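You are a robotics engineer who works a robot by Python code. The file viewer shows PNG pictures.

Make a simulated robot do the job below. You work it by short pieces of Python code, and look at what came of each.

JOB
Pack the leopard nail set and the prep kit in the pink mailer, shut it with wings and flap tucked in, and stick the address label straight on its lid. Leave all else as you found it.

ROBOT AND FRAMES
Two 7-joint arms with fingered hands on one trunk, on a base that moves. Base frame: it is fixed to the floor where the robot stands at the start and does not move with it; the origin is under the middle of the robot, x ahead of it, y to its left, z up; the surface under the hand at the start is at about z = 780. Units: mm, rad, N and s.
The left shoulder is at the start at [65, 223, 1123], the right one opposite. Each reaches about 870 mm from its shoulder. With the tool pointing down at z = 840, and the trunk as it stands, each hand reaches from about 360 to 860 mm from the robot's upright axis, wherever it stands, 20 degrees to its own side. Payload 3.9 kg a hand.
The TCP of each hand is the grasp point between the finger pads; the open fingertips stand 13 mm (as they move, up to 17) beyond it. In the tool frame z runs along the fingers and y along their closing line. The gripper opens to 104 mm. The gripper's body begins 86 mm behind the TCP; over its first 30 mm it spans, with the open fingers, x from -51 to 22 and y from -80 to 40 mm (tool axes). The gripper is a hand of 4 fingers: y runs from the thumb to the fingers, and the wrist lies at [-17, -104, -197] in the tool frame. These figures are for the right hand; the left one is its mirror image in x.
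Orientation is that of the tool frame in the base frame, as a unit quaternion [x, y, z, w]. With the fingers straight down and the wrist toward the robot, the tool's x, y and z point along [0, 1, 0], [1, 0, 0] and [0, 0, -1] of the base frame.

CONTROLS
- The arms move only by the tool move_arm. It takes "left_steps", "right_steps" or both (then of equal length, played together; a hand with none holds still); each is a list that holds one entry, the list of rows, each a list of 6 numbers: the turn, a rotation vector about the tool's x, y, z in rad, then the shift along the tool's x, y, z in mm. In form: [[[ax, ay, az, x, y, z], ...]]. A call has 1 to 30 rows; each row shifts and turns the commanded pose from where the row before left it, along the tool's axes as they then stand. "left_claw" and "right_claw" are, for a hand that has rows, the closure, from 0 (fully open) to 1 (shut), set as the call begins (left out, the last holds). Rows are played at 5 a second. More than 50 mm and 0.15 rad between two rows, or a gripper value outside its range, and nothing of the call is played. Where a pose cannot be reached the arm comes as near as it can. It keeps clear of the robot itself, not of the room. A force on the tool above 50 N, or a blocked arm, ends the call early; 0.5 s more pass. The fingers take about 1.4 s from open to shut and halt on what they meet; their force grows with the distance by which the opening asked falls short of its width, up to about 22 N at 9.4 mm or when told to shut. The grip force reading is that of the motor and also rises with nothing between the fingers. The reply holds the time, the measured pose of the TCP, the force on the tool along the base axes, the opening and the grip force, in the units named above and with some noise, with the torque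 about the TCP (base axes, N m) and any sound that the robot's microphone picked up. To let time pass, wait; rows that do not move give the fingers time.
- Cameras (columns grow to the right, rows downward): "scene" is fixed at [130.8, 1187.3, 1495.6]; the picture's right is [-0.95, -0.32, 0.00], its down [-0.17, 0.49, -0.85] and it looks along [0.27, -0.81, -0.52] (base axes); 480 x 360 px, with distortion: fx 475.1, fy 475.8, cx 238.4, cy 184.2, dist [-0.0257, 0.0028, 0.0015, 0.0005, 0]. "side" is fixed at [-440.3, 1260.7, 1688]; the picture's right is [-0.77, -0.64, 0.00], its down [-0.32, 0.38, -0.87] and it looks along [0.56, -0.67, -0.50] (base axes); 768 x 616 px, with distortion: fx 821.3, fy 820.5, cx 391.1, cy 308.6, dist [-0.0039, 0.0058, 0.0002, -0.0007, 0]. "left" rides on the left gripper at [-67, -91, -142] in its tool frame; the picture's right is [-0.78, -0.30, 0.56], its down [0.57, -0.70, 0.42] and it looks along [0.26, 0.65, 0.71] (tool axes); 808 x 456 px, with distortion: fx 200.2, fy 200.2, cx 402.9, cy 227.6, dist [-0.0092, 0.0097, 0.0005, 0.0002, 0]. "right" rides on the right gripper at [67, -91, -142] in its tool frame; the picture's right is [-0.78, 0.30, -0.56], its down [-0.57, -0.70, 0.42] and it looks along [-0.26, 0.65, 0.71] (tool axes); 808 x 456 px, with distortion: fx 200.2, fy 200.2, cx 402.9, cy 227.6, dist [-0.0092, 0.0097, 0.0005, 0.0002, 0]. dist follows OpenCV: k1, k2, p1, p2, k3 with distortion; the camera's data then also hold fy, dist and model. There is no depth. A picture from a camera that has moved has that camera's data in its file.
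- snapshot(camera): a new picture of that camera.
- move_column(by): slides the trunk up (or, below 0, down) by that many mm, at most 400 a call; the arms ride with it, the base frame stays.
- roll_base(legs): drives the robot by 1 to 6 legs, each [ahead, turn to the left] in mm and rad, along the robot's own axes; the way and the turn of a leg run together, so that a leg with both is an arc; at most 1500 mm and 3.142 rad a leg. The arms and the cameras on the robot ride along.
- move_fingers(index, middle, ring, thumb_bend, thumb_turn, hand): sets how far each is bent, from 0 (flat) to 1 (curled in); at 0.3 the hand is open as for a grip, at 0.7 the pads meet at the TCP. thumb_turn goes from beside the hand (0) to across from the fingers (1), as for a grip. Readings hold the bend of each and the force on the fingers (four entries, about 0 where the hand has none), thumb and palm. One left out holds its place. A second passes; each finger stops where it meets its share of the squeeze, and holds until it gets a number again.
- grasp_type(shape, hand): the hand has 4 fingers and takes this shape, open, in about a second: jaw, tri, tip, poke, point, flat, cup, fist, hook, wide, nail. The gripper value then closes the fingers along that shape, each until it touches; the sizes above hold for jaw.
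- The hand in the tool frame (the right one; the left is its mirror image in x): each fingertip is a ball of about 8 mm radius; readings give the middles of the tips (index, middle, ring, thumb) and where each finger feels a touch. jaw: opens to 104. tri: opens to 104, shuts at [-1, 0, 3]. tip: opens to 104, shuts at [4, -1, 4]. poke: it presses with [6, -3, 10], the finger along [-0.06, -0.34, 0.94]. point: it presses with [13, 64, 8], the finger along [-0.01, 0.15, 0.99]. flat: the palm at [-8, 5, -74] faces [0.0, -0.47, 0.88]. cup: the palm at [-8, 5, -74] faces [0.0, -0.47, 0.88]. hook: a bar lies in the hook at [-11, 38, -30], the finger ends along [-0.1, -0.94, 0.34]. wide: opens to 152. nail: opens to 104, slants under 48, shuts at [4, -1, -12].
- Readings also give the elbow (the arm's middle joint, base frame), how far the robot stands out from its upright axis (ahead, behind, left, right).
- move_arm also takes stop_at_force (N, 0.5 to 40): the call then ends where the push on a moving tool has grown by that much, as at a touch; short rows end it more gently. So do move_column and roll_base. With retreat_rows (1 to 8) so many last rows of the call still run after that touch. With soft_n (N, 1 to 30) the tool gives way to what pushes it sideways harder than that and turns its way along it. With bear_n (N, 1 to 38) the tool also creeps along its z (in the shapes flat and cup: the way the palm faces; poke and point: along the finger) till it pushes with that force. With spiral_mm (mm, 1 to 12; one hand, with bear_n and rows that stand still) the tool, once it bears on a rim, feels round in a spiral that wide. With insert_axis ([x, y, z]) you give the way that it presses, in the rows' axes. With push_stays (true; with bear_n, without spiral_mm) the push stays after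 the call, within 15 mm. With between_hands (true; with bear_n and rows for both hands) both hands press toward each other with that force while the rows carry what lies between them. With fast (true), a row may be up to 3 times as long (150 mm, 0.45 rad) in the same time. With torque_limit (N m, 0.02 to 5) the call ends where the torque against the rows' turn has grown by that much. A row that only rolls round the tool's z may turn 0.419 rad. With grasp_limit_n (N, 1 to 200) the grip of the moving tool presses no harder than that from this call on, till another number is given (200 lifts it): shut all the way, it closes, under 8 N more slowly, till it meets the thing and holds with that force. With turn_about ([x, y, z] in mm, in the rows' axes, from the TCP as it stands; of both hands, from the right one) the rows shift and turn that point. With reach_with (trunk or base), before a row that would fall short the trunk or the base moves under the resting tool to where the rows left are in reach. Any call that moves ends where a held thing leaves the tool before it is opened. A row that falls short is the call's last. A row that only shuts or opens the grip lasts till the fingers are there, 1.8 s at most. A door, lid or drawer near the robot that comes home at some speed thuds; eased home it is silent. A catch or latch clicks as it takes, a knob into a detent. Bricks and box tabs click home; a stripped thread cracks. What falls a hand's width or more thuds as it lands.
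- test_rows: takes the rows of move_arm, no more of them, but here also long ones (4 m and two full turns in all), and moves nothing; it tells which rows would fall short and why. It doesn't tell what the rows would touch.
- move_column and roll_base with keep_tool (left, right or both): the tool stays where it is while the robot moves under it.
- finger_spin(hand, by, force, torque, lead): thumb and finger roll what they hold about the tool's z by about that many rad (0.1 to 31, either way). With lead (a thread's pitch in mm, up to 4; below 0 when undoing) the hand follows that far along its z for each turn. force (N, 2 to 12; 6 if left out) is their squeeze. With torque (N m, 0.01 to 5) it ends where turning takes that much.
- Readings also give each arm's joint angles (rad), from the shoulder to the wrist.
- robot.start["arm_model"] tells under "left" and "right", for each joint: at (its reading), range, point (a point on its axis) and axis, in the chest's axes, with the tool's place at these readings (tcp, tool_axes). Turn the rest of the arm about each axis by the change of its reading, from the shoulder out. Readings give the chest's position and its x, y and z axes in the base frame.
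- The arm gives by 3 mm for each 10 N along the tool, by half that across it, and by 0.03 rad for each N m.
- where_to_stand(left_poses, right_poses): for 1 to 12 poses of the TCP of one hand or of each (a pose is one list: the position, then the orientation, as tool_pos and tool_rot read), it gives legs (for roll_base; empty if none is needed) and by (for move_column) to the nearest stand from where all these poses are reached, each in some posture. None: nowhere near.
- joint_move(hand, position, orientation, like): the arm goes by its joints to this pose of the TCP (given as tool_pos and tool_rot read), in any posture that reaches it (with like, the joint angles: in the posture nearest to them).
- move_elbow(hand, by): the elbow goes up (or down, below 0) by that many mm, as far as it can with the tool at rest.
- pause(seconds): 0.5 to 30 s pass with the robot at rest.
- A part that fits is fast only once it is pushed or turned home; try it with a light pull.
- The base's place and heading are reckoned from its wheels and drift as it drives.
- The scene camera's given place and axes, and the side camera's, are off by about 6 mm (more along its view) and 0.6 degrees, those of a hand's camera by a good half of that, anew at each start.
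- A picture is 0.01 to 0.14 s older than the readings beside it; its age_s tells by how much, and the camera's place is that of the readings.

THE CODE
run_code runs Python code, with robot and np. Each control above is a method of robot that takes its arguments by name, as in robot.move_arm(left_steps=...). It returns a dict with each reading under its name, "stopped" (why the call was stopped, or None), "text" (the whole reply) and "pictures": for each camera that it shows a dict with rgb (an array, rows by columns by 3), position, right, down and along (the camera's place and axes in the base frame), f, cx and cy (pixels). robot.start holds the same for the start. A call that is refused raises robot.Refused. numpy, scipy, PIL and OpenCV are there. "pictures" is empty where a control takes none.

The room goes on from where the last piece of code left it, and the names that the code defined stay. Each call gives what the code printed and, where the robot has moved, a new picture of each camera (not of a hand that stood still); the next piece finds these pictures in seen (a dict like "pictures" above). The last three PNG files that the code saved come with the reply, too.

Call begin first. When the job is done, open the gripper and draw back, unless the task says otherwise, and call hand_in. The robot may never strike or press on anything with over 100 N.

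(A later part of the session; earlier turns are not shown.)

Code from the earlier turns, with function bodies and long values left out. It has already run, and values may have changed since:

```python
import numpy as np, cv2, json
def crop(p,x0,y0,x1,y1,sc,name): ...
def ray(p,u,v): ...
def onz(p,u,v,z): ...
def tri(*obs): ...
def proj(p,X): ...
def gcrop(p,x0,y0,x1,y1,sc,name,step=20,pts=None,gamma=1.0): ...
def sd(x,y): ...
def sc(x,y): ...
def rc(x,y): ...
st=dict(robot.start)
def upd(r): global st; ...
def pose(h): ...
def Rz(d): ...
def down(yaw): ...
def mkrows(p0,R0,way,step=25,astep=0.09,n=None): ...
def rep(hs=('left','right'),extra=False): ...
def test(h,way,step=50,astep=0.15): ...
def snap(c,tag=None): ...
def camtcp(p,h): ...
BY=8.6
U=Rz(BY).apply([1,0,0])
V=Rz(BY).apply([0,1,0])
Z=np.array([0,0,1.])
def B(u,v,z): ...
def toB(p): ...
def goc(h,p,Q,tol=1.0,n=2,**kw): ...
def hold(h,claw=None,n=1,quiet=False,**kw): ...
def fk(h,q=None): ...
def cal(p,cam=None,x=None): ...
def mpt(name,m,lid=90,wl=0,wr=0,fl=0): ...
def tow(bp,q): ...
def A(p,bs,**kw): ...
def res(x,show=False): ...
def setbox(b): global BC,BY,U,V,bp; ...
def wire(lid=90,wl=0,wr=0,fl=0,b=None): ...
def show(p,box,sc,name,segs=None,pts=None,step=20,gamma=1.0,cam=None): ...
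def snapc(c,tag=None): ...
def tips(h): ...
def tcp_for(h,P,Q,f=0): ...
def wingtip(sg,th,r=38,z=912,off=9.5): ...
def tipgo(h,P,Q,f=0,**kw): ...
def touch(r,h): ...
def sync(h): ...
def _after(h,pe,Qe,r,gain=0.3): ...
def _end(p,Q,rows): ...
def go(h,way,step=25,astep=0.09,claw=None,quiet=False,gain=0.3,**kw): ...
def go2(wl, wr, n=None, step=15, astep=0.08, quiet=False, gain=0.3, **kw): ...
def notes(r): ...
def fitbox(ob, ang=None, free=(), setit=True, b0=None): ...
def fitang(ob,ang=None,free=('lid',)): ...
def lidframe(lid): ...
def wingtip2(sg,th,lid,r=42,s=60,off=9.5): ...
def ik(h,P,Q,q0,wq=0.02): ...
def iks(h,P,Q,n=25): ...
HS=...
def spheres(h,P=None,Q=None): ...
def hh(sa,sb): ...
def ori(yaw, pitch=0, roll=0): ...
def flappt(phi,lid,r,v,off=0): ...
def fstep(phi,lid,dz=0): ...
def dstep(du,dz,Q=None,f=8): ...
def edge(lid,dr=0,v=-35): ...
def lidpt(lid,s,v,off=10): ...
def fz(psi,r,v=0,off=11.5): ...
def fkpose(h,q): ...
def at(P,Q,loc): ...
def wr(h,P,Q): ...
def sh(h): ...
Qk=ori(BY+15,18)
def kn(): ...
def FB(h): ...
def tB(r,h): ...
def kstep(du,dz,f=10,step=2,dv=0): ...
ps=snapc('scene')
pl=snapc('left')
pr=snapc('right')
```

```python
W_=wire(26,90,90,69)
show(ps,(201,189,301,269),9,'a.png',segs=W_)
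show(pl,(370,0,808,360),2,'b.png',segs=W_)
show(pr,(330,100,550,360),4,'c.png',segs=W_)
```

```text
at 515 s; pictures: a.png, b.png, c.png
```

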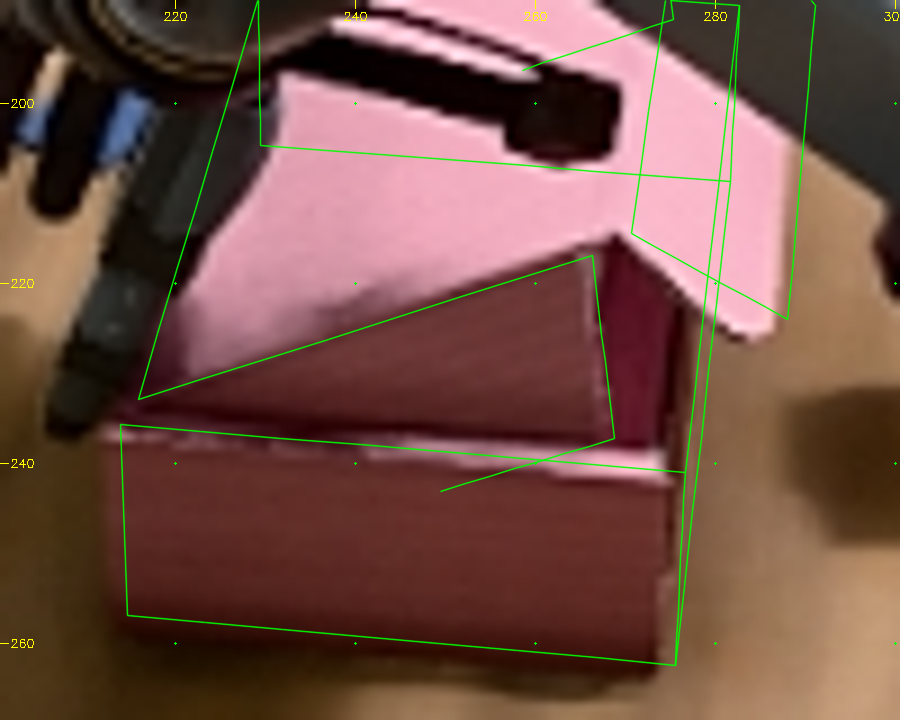

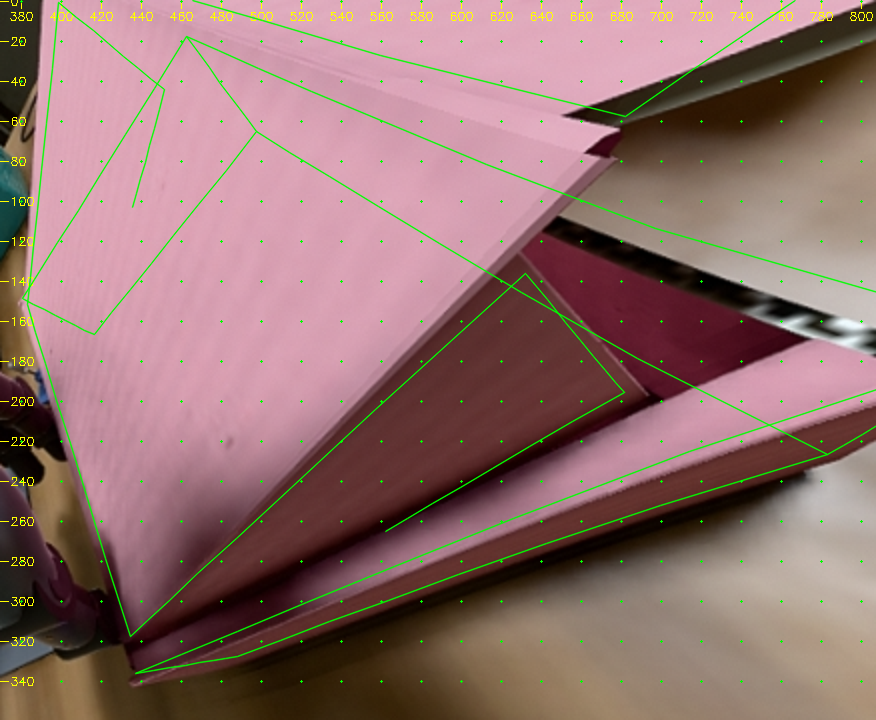

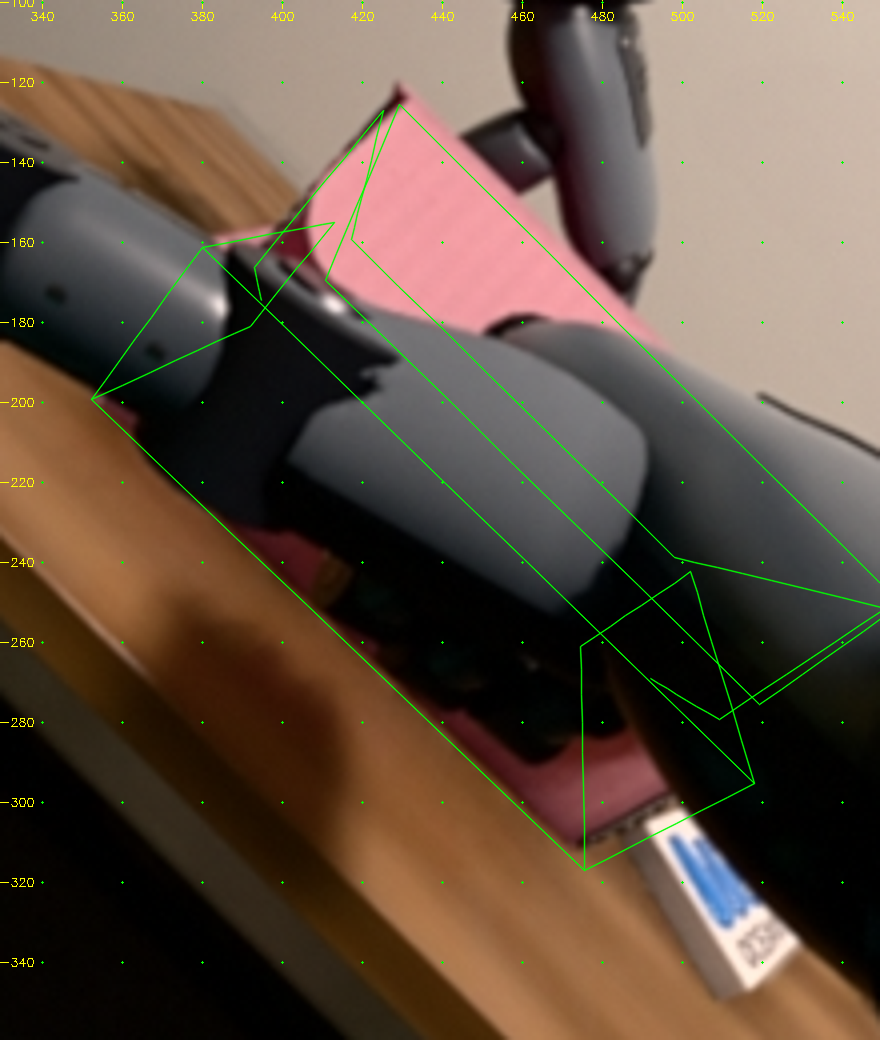

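```python
KC=np.array([-12,20,-27.])
def kcpt(lid,d,r,sh_,off=12.5,v=17): return flappt(lid+d,lid,r,v,0)+(-np.sin(np.radians(d))*U+np.cos(np.radians(d))*Z)*off+U*sh_
print(toB(flappt(26+43,26,53,0)),toB(kcpt(26.5,44,36,2,18)))
def kc():
    P,Q=pose('right');return toB(P+Q.apply(KC)).round(1)
def kgo(x,f=6,step=2,gain=0):
    r=go('right',[(at(x,Qk,KC),Qk)],step=step,quiet=True,gain=gain,stop_at_force=f)
    print('aim',toB(x).round(1),'kc',kc(),'FR',FB('right'),'FL',FB('left'),'ff',st['right_finger forces'][:3],[t[1] for t in tB(r,'right')],'Ltip',toB(tips('left')[0]).round(1))
    return r
x0=kcpt(26.5,44,36,2,20)
r=go('right',[(at(B(-116,17,toB(x0)[2]+2),Qk,KC),Qk)],step=8,quiet=True,stop_at_force=3)
r=kgo(x0,3,4,0.3)
for a in [(26.5,44,36,2,14),(26.5,50,35,2.5),(27,58,33.3,3.5),(27.5,68,31.2,5)]:
    r=kgo(kcpt(*a),5)
    if r['stopped']: break
ps=snapc('scene');show(ps,(201,189,301,269),9,'a.png')
```

```text
[-92.9   0.  865.2] [-90.   17.  890.3]
aim [-91.4  17.  891.7] kc [-89.3  17.3 890.9] FR [ 0.3 -1.1  0.6] FL [0.5 0.  0.7] ff [0.1, 0.0, 0.1] [] Ltip [ 86.7   1.  831.5]
aim [-87.2  17.  887.4] kc [-85.6  17.5 885.9] FR [-0.9  1.  -0.4] FL [ 0.7 -0.3  0.1] ff [0.0, 0.0, 0.0] [] Ltip [8.660e+01 8.000e-01 8.316e+02]
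aim [-83.2  17.  883.6] kc [-81.2  17.4 882.8] FR [-0.2  0.6  0.4] FL [0.8 0.  0.4] ff [0.0, 0.3, 0.0] [] Ltip [8.760e+01 6.000e-01 8.309e+02]
aim [-77.8  17.  881.8] kc [-76.4  17.7 881.7] FR [-2.7  0.1  0.5] FL [0.7 0.2 0.3] ff [0.0, 1.7, 0.1] [[-67.6, 18.8, 879.2]] Ltip [8.730e+01 5.000e-01 8.305e+02]
aim [-70.8  17.  880.2] kc [-71.   17.3 881. ] FR [-5.4  0.2  1.5] FL [ 5.3 -0.4  0.4] ff [0.0, 5.0, 0.0] [[-61.0, 19.0, 880.3]] Ltip [ 86.7   3.8 830.9]
at 524 s; pictures: scene, right, left, side, a.png
```

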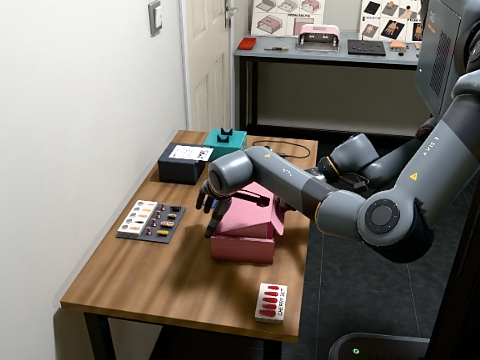

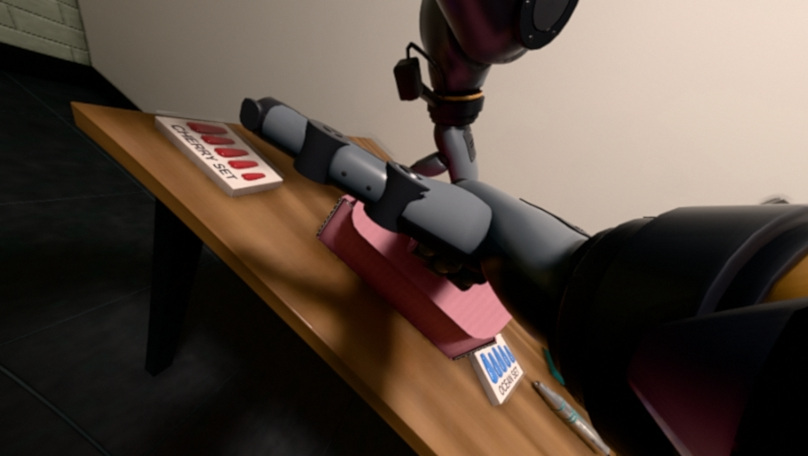

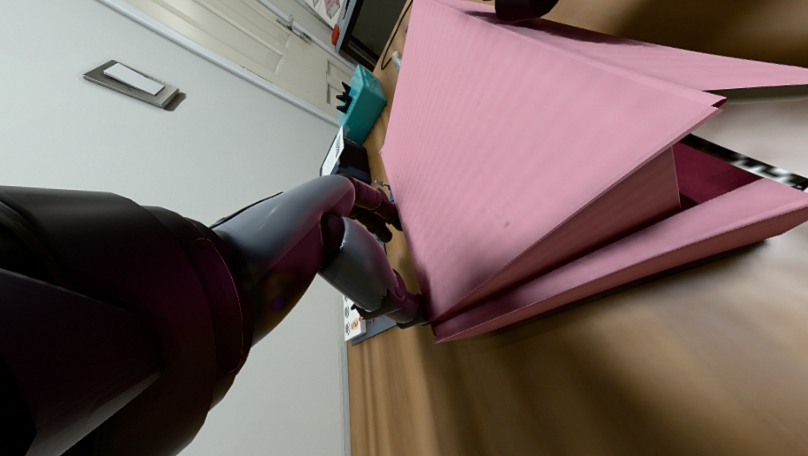

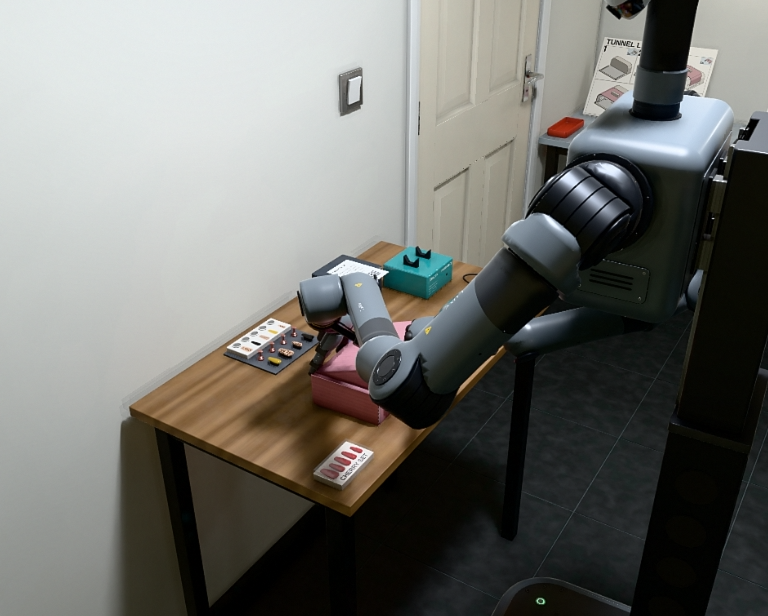

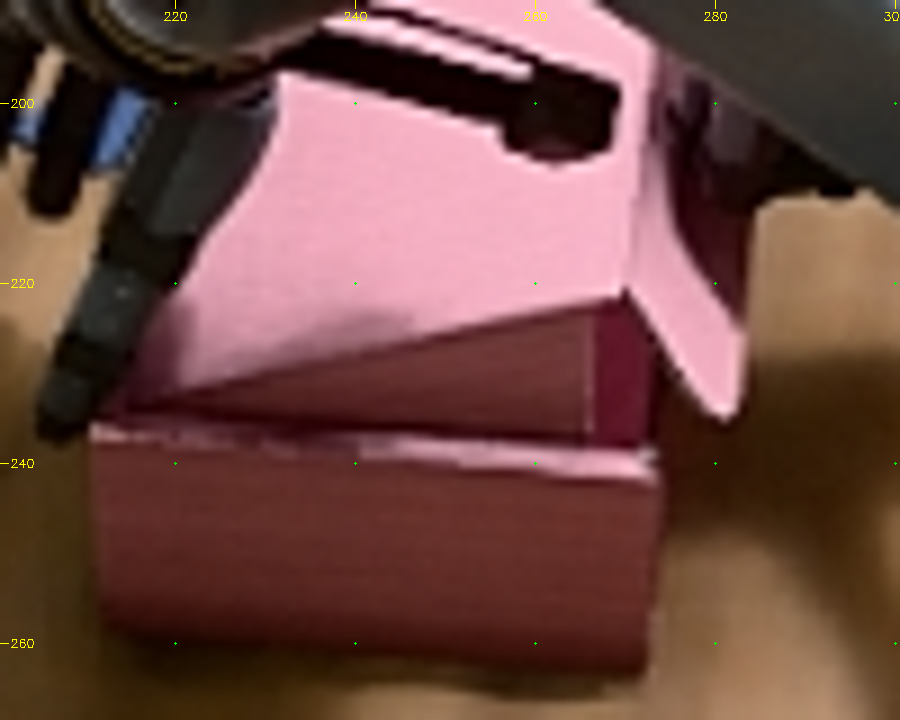

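```python
r=kgo(B(-85,17,884),8,3)
r=kgo(B(-105,17,915),8,8)
r=kgo(B(-95,17,975),8,15)
r=upd(robot.move_fingers(hand='right',thumb_bend=0.3,thumb_turn=1.0))
upd(robot.pause(seconds=4))
print(st['right_bend'],st['right_fingertips'],st['right_joint angles'])
ps=snapc('scene');pl=snapc('left');pr=snapc('right')
W_=wire(20,90,90,72)
show(ps,(201,159,341,269),7,'a.png',segs=W_)
show(pr,(280,120,540,400),3,'c.png',segs=W_)
```

```text
aim [-85.  17. 884.] kc [-84.1  17.3 883. ] FR [-0.2 -0.2 -0.8] FL [0.4 0.4 0.3] ff [0.0, 0.1, 0.1] [] Ltip [8.680e+01 8.000e-01 8.291e+02]
aim [-105.   17.  915.] kc [-103.7   14.7  914.9] FR [ 0.6 -0.2 -1.3] FL [ 0.4 -0.1  0.3] ff [0.0, 0.1, 0.1] [] Ltip [8.680e+01 6.000e-01 8.292e+02]
aim [-95.  17. 975.] kc [-93.9  15.8 975.4] FR [-1.2  0.7 -0.3] FL [ 0.4  0.7 -0.4] ff [0.1, 0.1, 0.1] [] Ltip [8.690e+01 7.000e-01 8.291e+02]
[1.0, 1.0, 1.0, 0.35, 0.98] [[8.8, -5.4, -55.7], [-11.2, -7.1, -56.5], [-30.3, -9.2, -61.2], [0.1, -59.7, 1.2]] [-0.387, 0.202, -1.007, 2.192, -0.768, -1.018, 0.705]
at 536 s; pictures: scene, right, side, a.png, c.png
```

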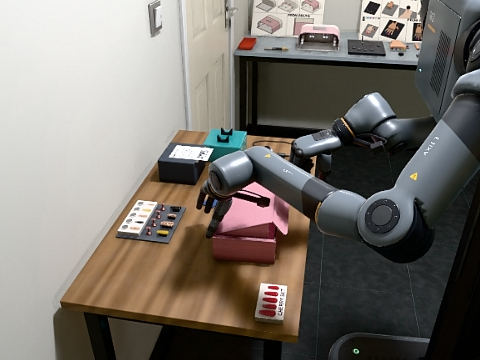

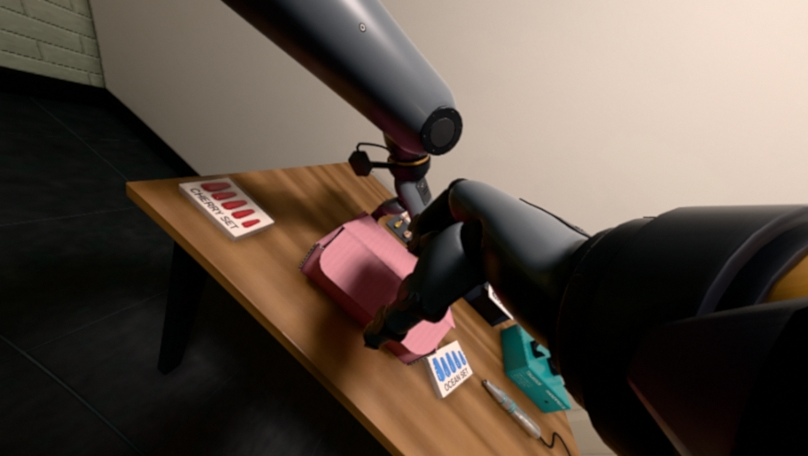

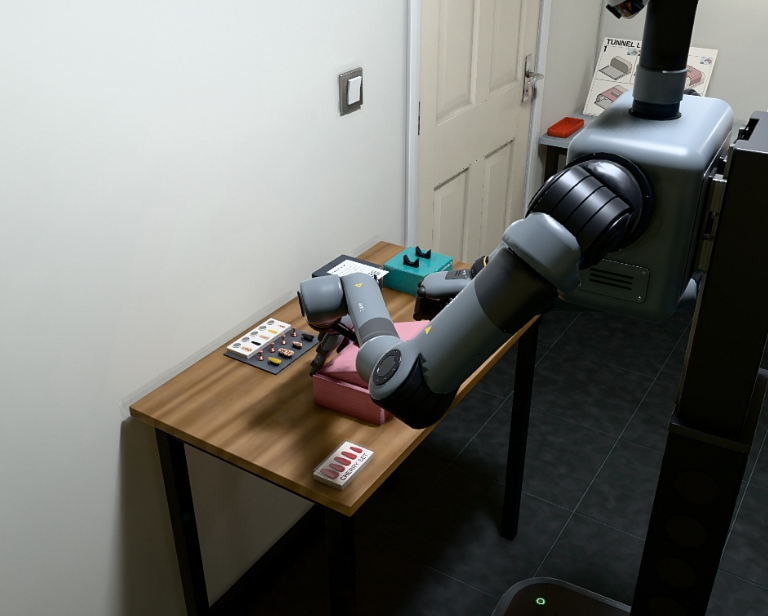

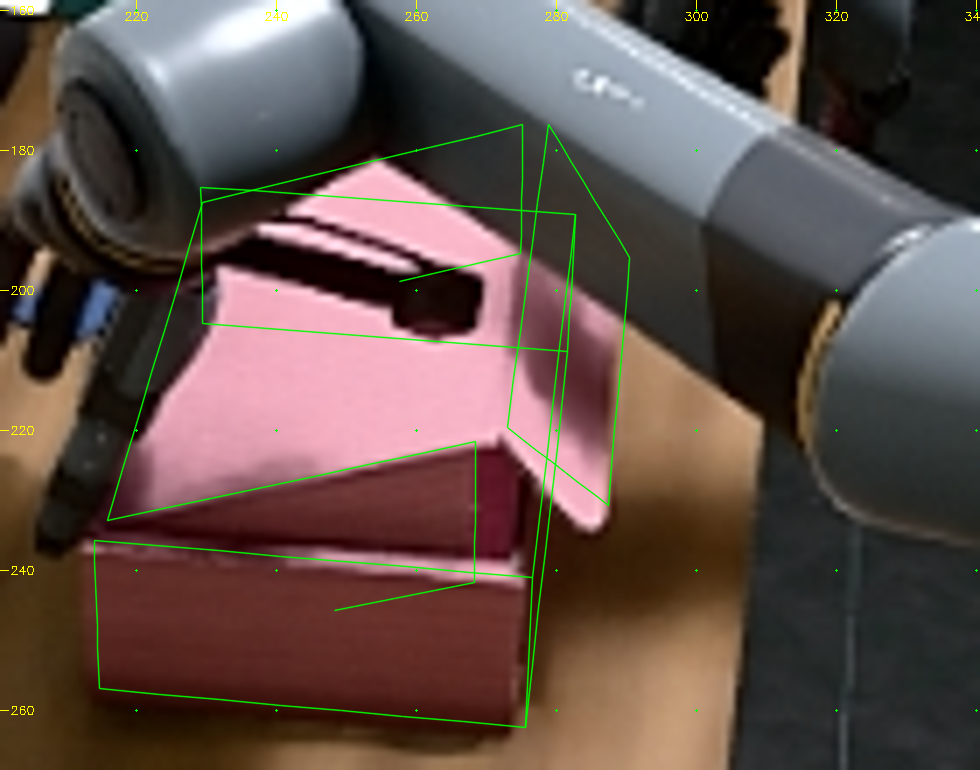

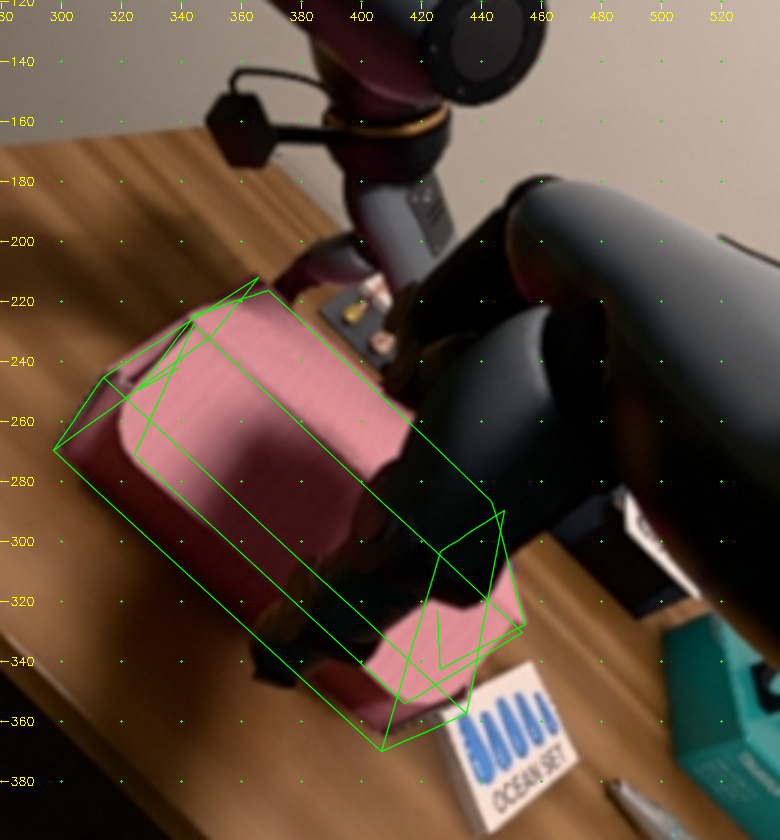

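```python
TH=np.array([0.1,-59.7,1.2]);Qt=ori(BY+15,22)
def thpt(lid,d,r,sh_,off=9.5,v=12): return kcpt(lid,d,r,sh_,off,v)
HS_old=HS.copy()
path=[(19,52,42,3,22),(19,58,41,3.5),(20,64,40,4),(22,69,39.5,5),(25,73,39,6),(27,80,38,7),(26,90,36.5,8),(19.5,89,36.5,8)]
for a in path:
    P=at(thpt(*a),Qt,TH);print(a,toB(thpt(*a)).round(1),np.linalg.norm(wr('right',P,Qt)-sh('right')).round(),hh(spheres('left'),spheres('right',P,Qt)))
print(toB(tips('right')[3]))
w=[(at(B(-125,12,885),Qt,TH),Qt),(at(thpt(*path[0]),Qt,TH),Qt)]
test('right',w+[(at(thpt(*a),Qt,TH),Qt) for a in path[1:]])
```

```text
(19, 52, 42, 3, 22) [-100.7   12.   866.4] 379.0 (48, (8, 9))
(19, 58, 41, 3.5) [-86.8  12.  856.2] 393.0 (46, (8, 9))
(20, 64, 40, 4) [-81.8  12.  856.4] 396.0 (45, (2, 9))
(22, 69, 39.5, 5) [-76.   12.  859.1] 397.0 (40, (2, 9))
(25, 73, 39, 6) [-69.6  12.  864.6] 397.0 (35, (2, 9))
(27, 80, 38, 7) [-62.   12.  867.7] 400.0 (29, (2, 9))
(26, 90, 36.5, 8) [-55.6  12.  864.8] 406.0 (22, (2, 9))
(19.5, 89, 36.5, 8) [-62.2  12.  850.7] 411.0 (26, (2, 9))
[-162.2   10.3  924.3]
every row is in reach
right fingertips at the last pose, as now bent (base frame): [[371.0, 298.0, 923.0], [379.0, 280.0, 923.0], [384.0, 262.0, 927.0], [349.0, 278.0, 850.0]]
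at 536 s; pictures: scene, side
```

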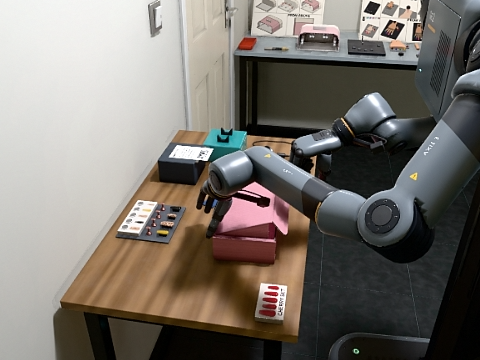

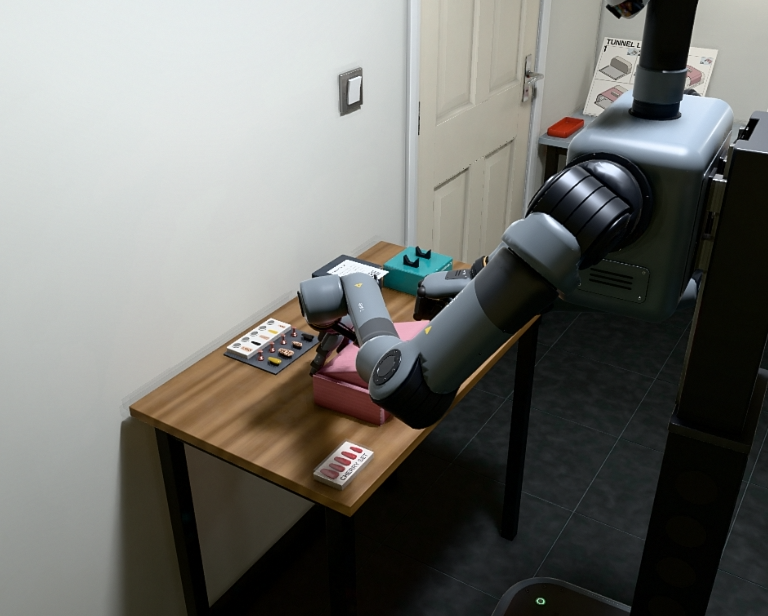

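```python
def tgo(x,f=6,step=2,gain=0):
    r=go('right',[(at(x,Qt,TH),Qt)],step=step,quiet=True,gain=gain,stop_at_force=f)
    r2=hold('right',n=3,quiet=True)
    mf=np.array(st['right_mean force']);mf=np.array([mf@U,mf@V,mf[2]]).round(1)
    print('aim',toB(x).round(1),'th',toB(tips('right')[3]).round(1),'FR',mf,'ff',st['right_finger forces'][:5],[t[1] for t in tB(r2,'right')],'Lff',st['left_finger forces'][0],st['left_finger forces'][4])
    return r
r=go('right',w,step=12,quiet=True)
r=tgo(thpt(*path[0]),3,gain=0.5)
for a in [(19,52,43,3,12),(19,56,42.5,3.5),(19,60,42,3.5),(19.5,65,41.5,4)]:
    r=tgo(thpt(*a),5)
    if r['stopped']: break
ps=snapc('scene');show(ps,(201,189,301,269),9,'a.png',segs=wire(19.5,90,90,84.5))
```

```text
aim [-100.7   12.   866.4] th [-99.1  10.2 866.6] FR [ 0.1 -0.3 -0.1] ff [0.0, 0.0, 0.0, 0.0, 0.1] [] Lff 0.2 0.0
aim [-93.4  12.  859.4] th [-94.   11.7 858.6] FR [0.  0.2 0. ] ff [0.0, 0.1, 0.0, 0.0, 0.0] [] Lff 0.2 0.0
aim [-88.6  12.  856. ] th [-83.7  16.3 855.8] FR [-1.4 -0.4 -0. ] ff [0.0, 0.0, 0.0, 0.0, 1.3] [[-78.3, 17.0, 852.4]] Lff 0.9 0.4
aim [-86.2  12.  854.3] th [-84.1  15.4 853.8] FR [-1.   0.1  0.2] ff [0.0, 0.0, 0.0, 0.0, 0.7] [[-75.6, 15.2, 850.2]] Lff 1.1 0.0
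aim [-82.3  12.  853.5] th [-83.9  26.  853.2] FR [-1.4 -0.2 -0.1] ff [0.1, 0.0, 0.1, 0.1, 1.3] [[-77.4, 24.9, 848.1]] Lff 1.3 0.1
at 547 s; pictures: scene, right, side, a.png
```

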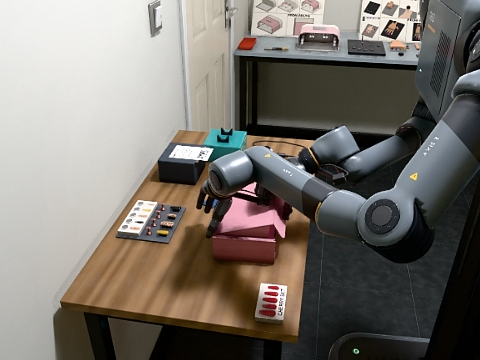

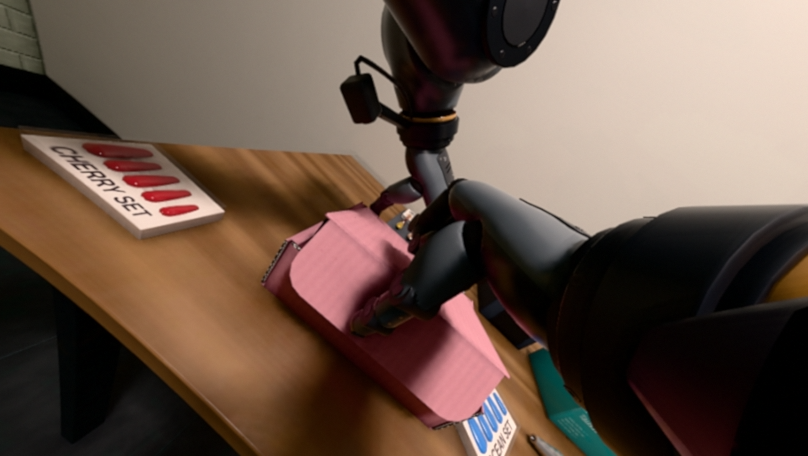

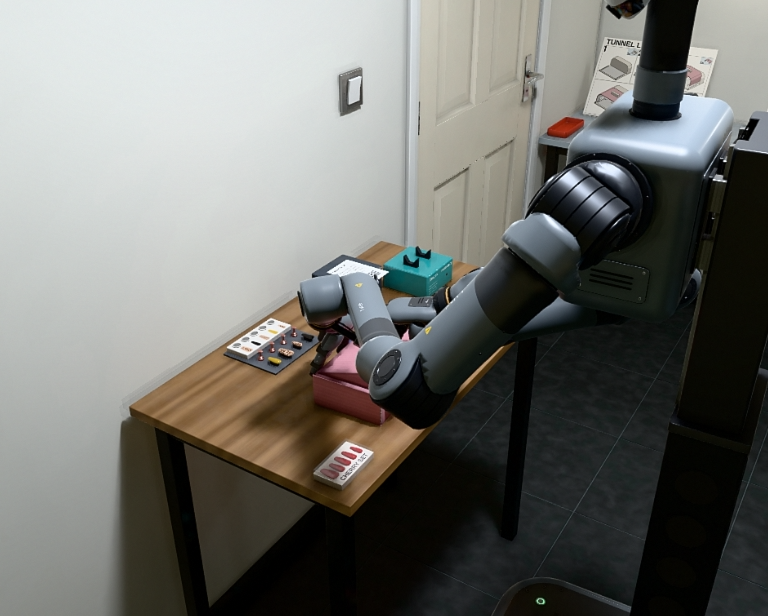

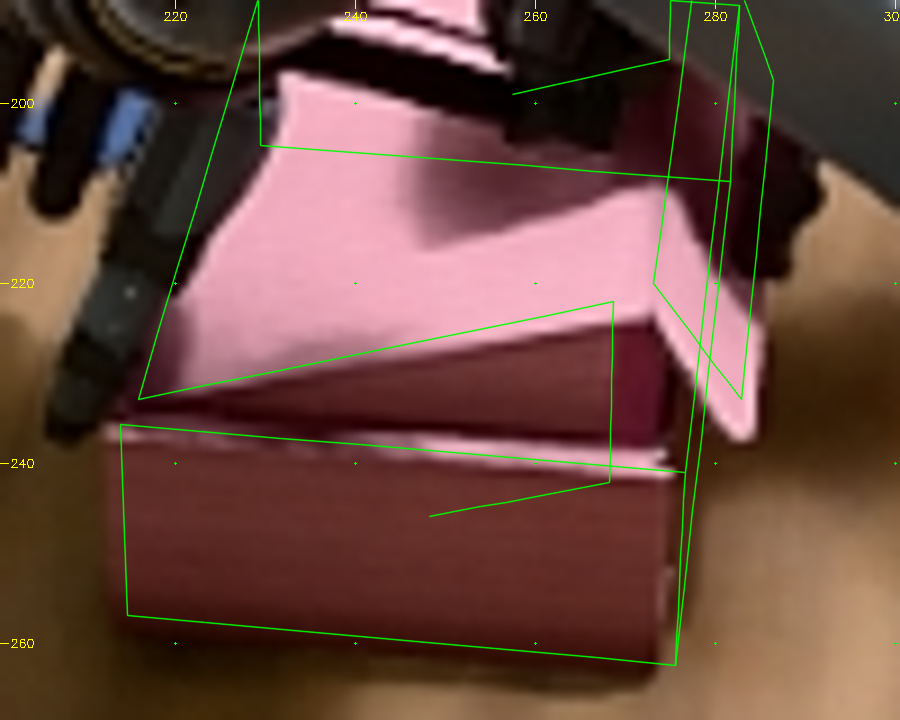

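```python
for a in [(19,68,37.5,4),(21,71,37,5),(23.5,73,36.5,6)]:
    r=tgo(thpt(*a),5)
    if r['stopped']: break
print(st['right_fingertips'],st['right_bend'])
ps=snapc('scene');show(ps,(201,189,301,269),9,'a.png',segs=wire(23.5,90,90,96.5))
```

```text
aim [-79.4  12.  854.7] th [-78.7  27.2 854.5] FR [-2.1  0.1 -0.1] ff [0.0, 0.1, 0.0, 0.1, 1.9] [[-72.3, 27.1, 851.9]] Lff 1.8 0.1
aim [-74.9  12.  858.5] th [-74.1  27.7 858.1] FR [-2.4 -0.6  0.3] ff [0.1, 0.1, 0.1, 0.0, 2.7] [[-67.6, 27.1, 855.9]] Lff 1.8 0.9
aim [-70.4  12.  863.8] th [-71.8  27.2 863.1] FR [-3.1 -0.2 -0.2] ff [0.1, 0.0, 0.0, 0.1, 3.0] [[-65.3, 26.6, 860.2]] Lff 1.8 1.1
[[8.8, -5.4, -55.7], [-11.2, -7.1, -56.5], [-30.3, -9.2, -61.2], [12.8, -56.0, 1.9]] [1.0, 1.0, 1.0, 0.36, 0.9]
at 553 s; pictures: scene, right, left, side, a.png
```

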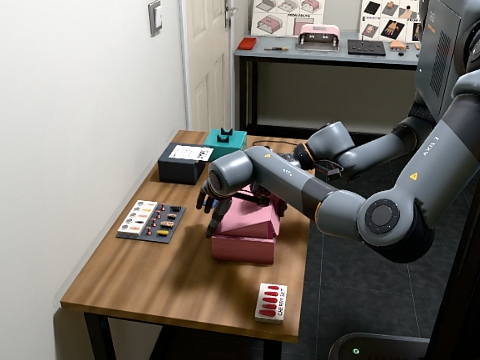

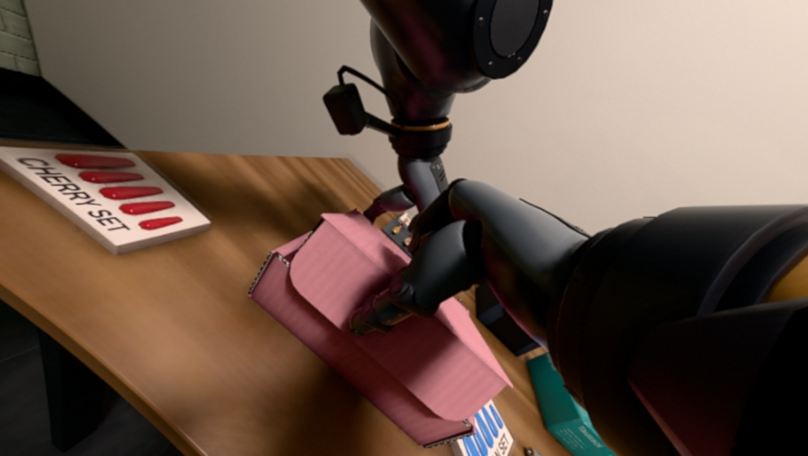

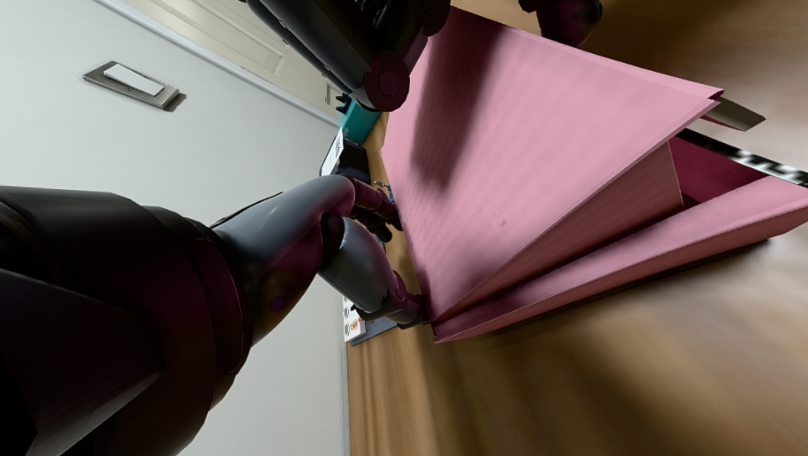

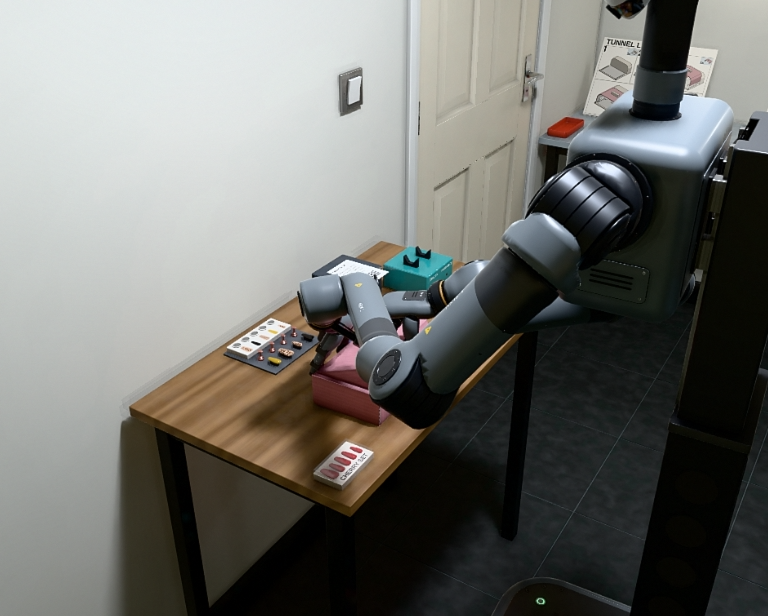

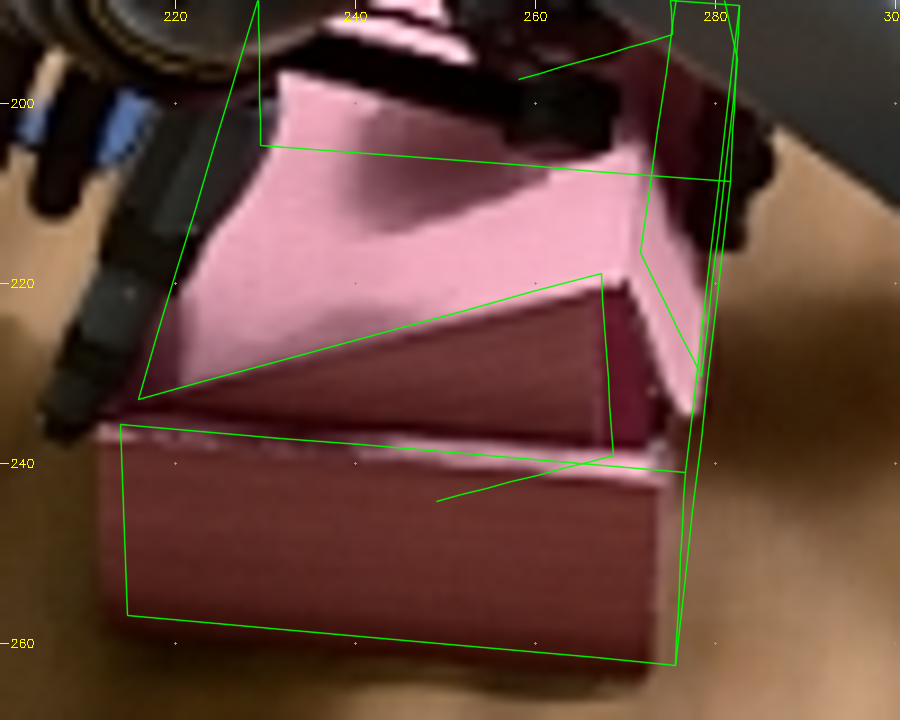

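```python
for a in [(24,74,33,7),(26.5,76,32.7,7)]:
    r=tgo(thpt(*a),5)
    if r['stopped']: break
ps=snapc('scene');show(ps,(201,189,301,269),9,'a.png',segs=wire(26.5,90,90,102.5))
pr=snapc('right');show(pr,(230,160,540,456),3,'c.png')
```

```text
aim [-67.4  12.  867.9] th [-70.2  26.4 868.8] FR [-3.2  0.7  0.2] ff [0.0, 0.1, 0.0, 0.0, 3.0] [[-63.3, 25.4, 867.5]] Lff 1.9 0.9
aim [-63.7  12.  872.9] th [-67.9  26.  873.9] FR [-2.9  0.6  0.2] ff [0.0, 0.1, 0.0, 0.0, 3.0] [[-61.9, 25.6, 870.7]] Lff 2.6 0.8
at 557 s; pictures: scene, right, side, a.png, c.png
```

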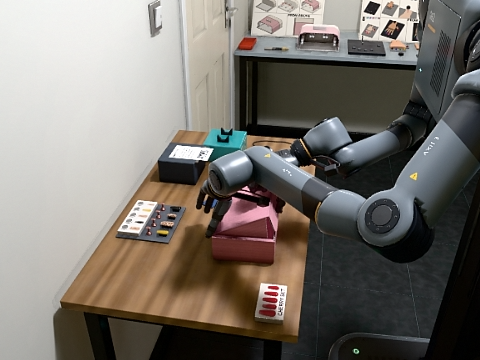

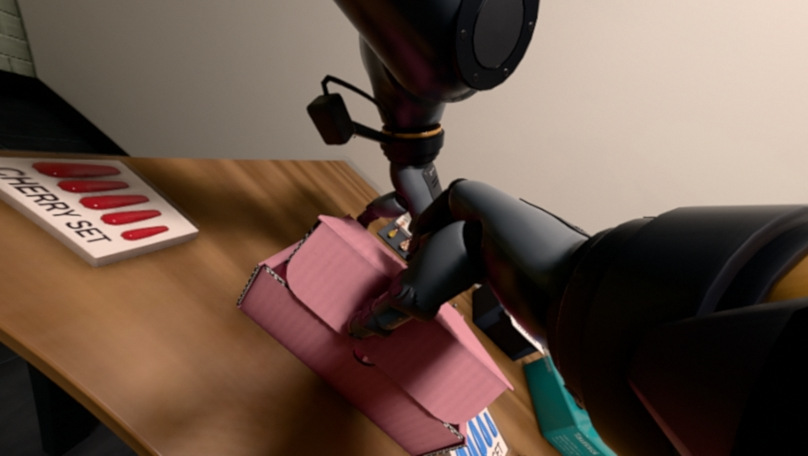

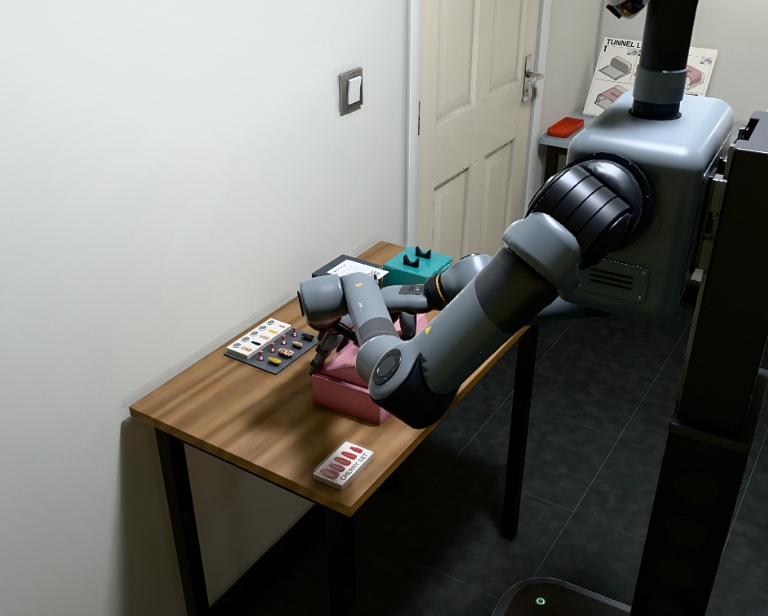

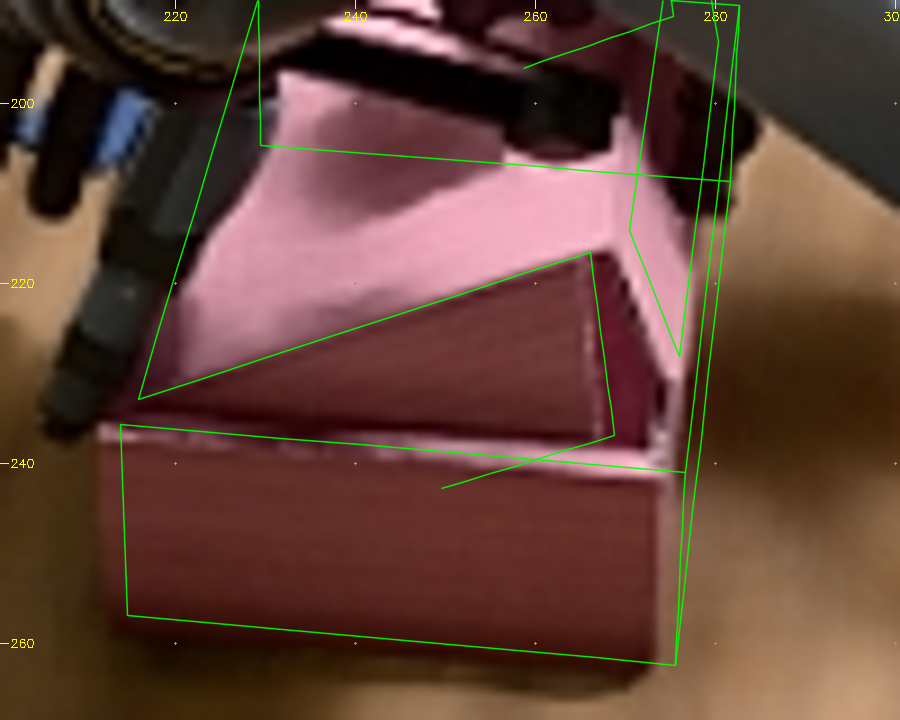

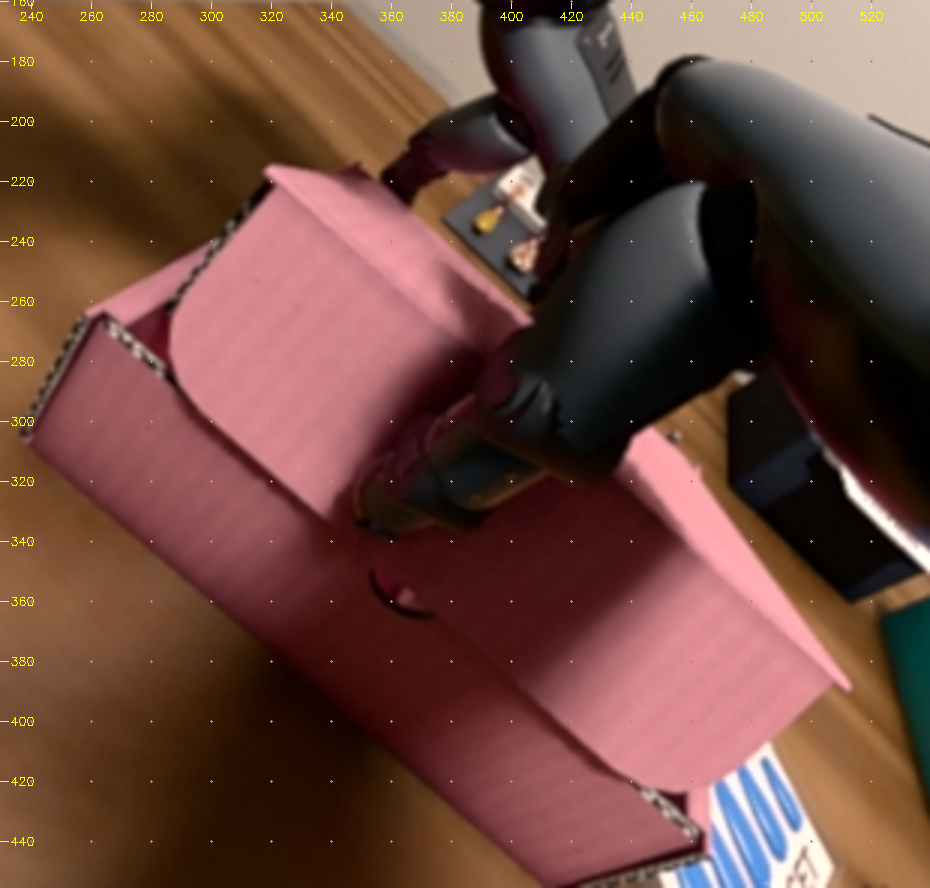

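```python
for x in [B(-59.5,12,873),B(-55,12,872.5),B(-51.5,12,872)]:
    r=tgo(x,4)
    if r['stopped']: break
ps=snapc('scene');show(ps,(201,189,301,269),9,'a.png')
pr=snapc('right');show(pr,(220,160,530,456),3,'c.png')
```

```text
aim [-59.5  12.  873. ] th [-59.   26.2 872.9] FR [-4.4 -0.8  0.2] ff [0.0, 0.0, 0.1, 0.0, 4.2] [[-53.0, 26.0, 872.6]] Lff 2.4 1.2
aim [-55.   12.  872.5] th [-54.3  26.8 873.1] FR [-4.6 -0.5  0.4] ff [0.0, 0.0, 0.0, 0.0, 4.4] [[-48.0, 26.9, 874.4]] Lff 2.4 1.5
aim [-51.5  12.  872. ] th [-51.9  27.2 872.5] FR [-5.3 -0.4  1. ] ff [0.1, 0.0, 0.0, 0.1, 5.0] [[-46.1, 26.9, 873.5]] Lff 2.6 2.0
at 563 s; pictures: scene, right, side, a.png, c.png
```

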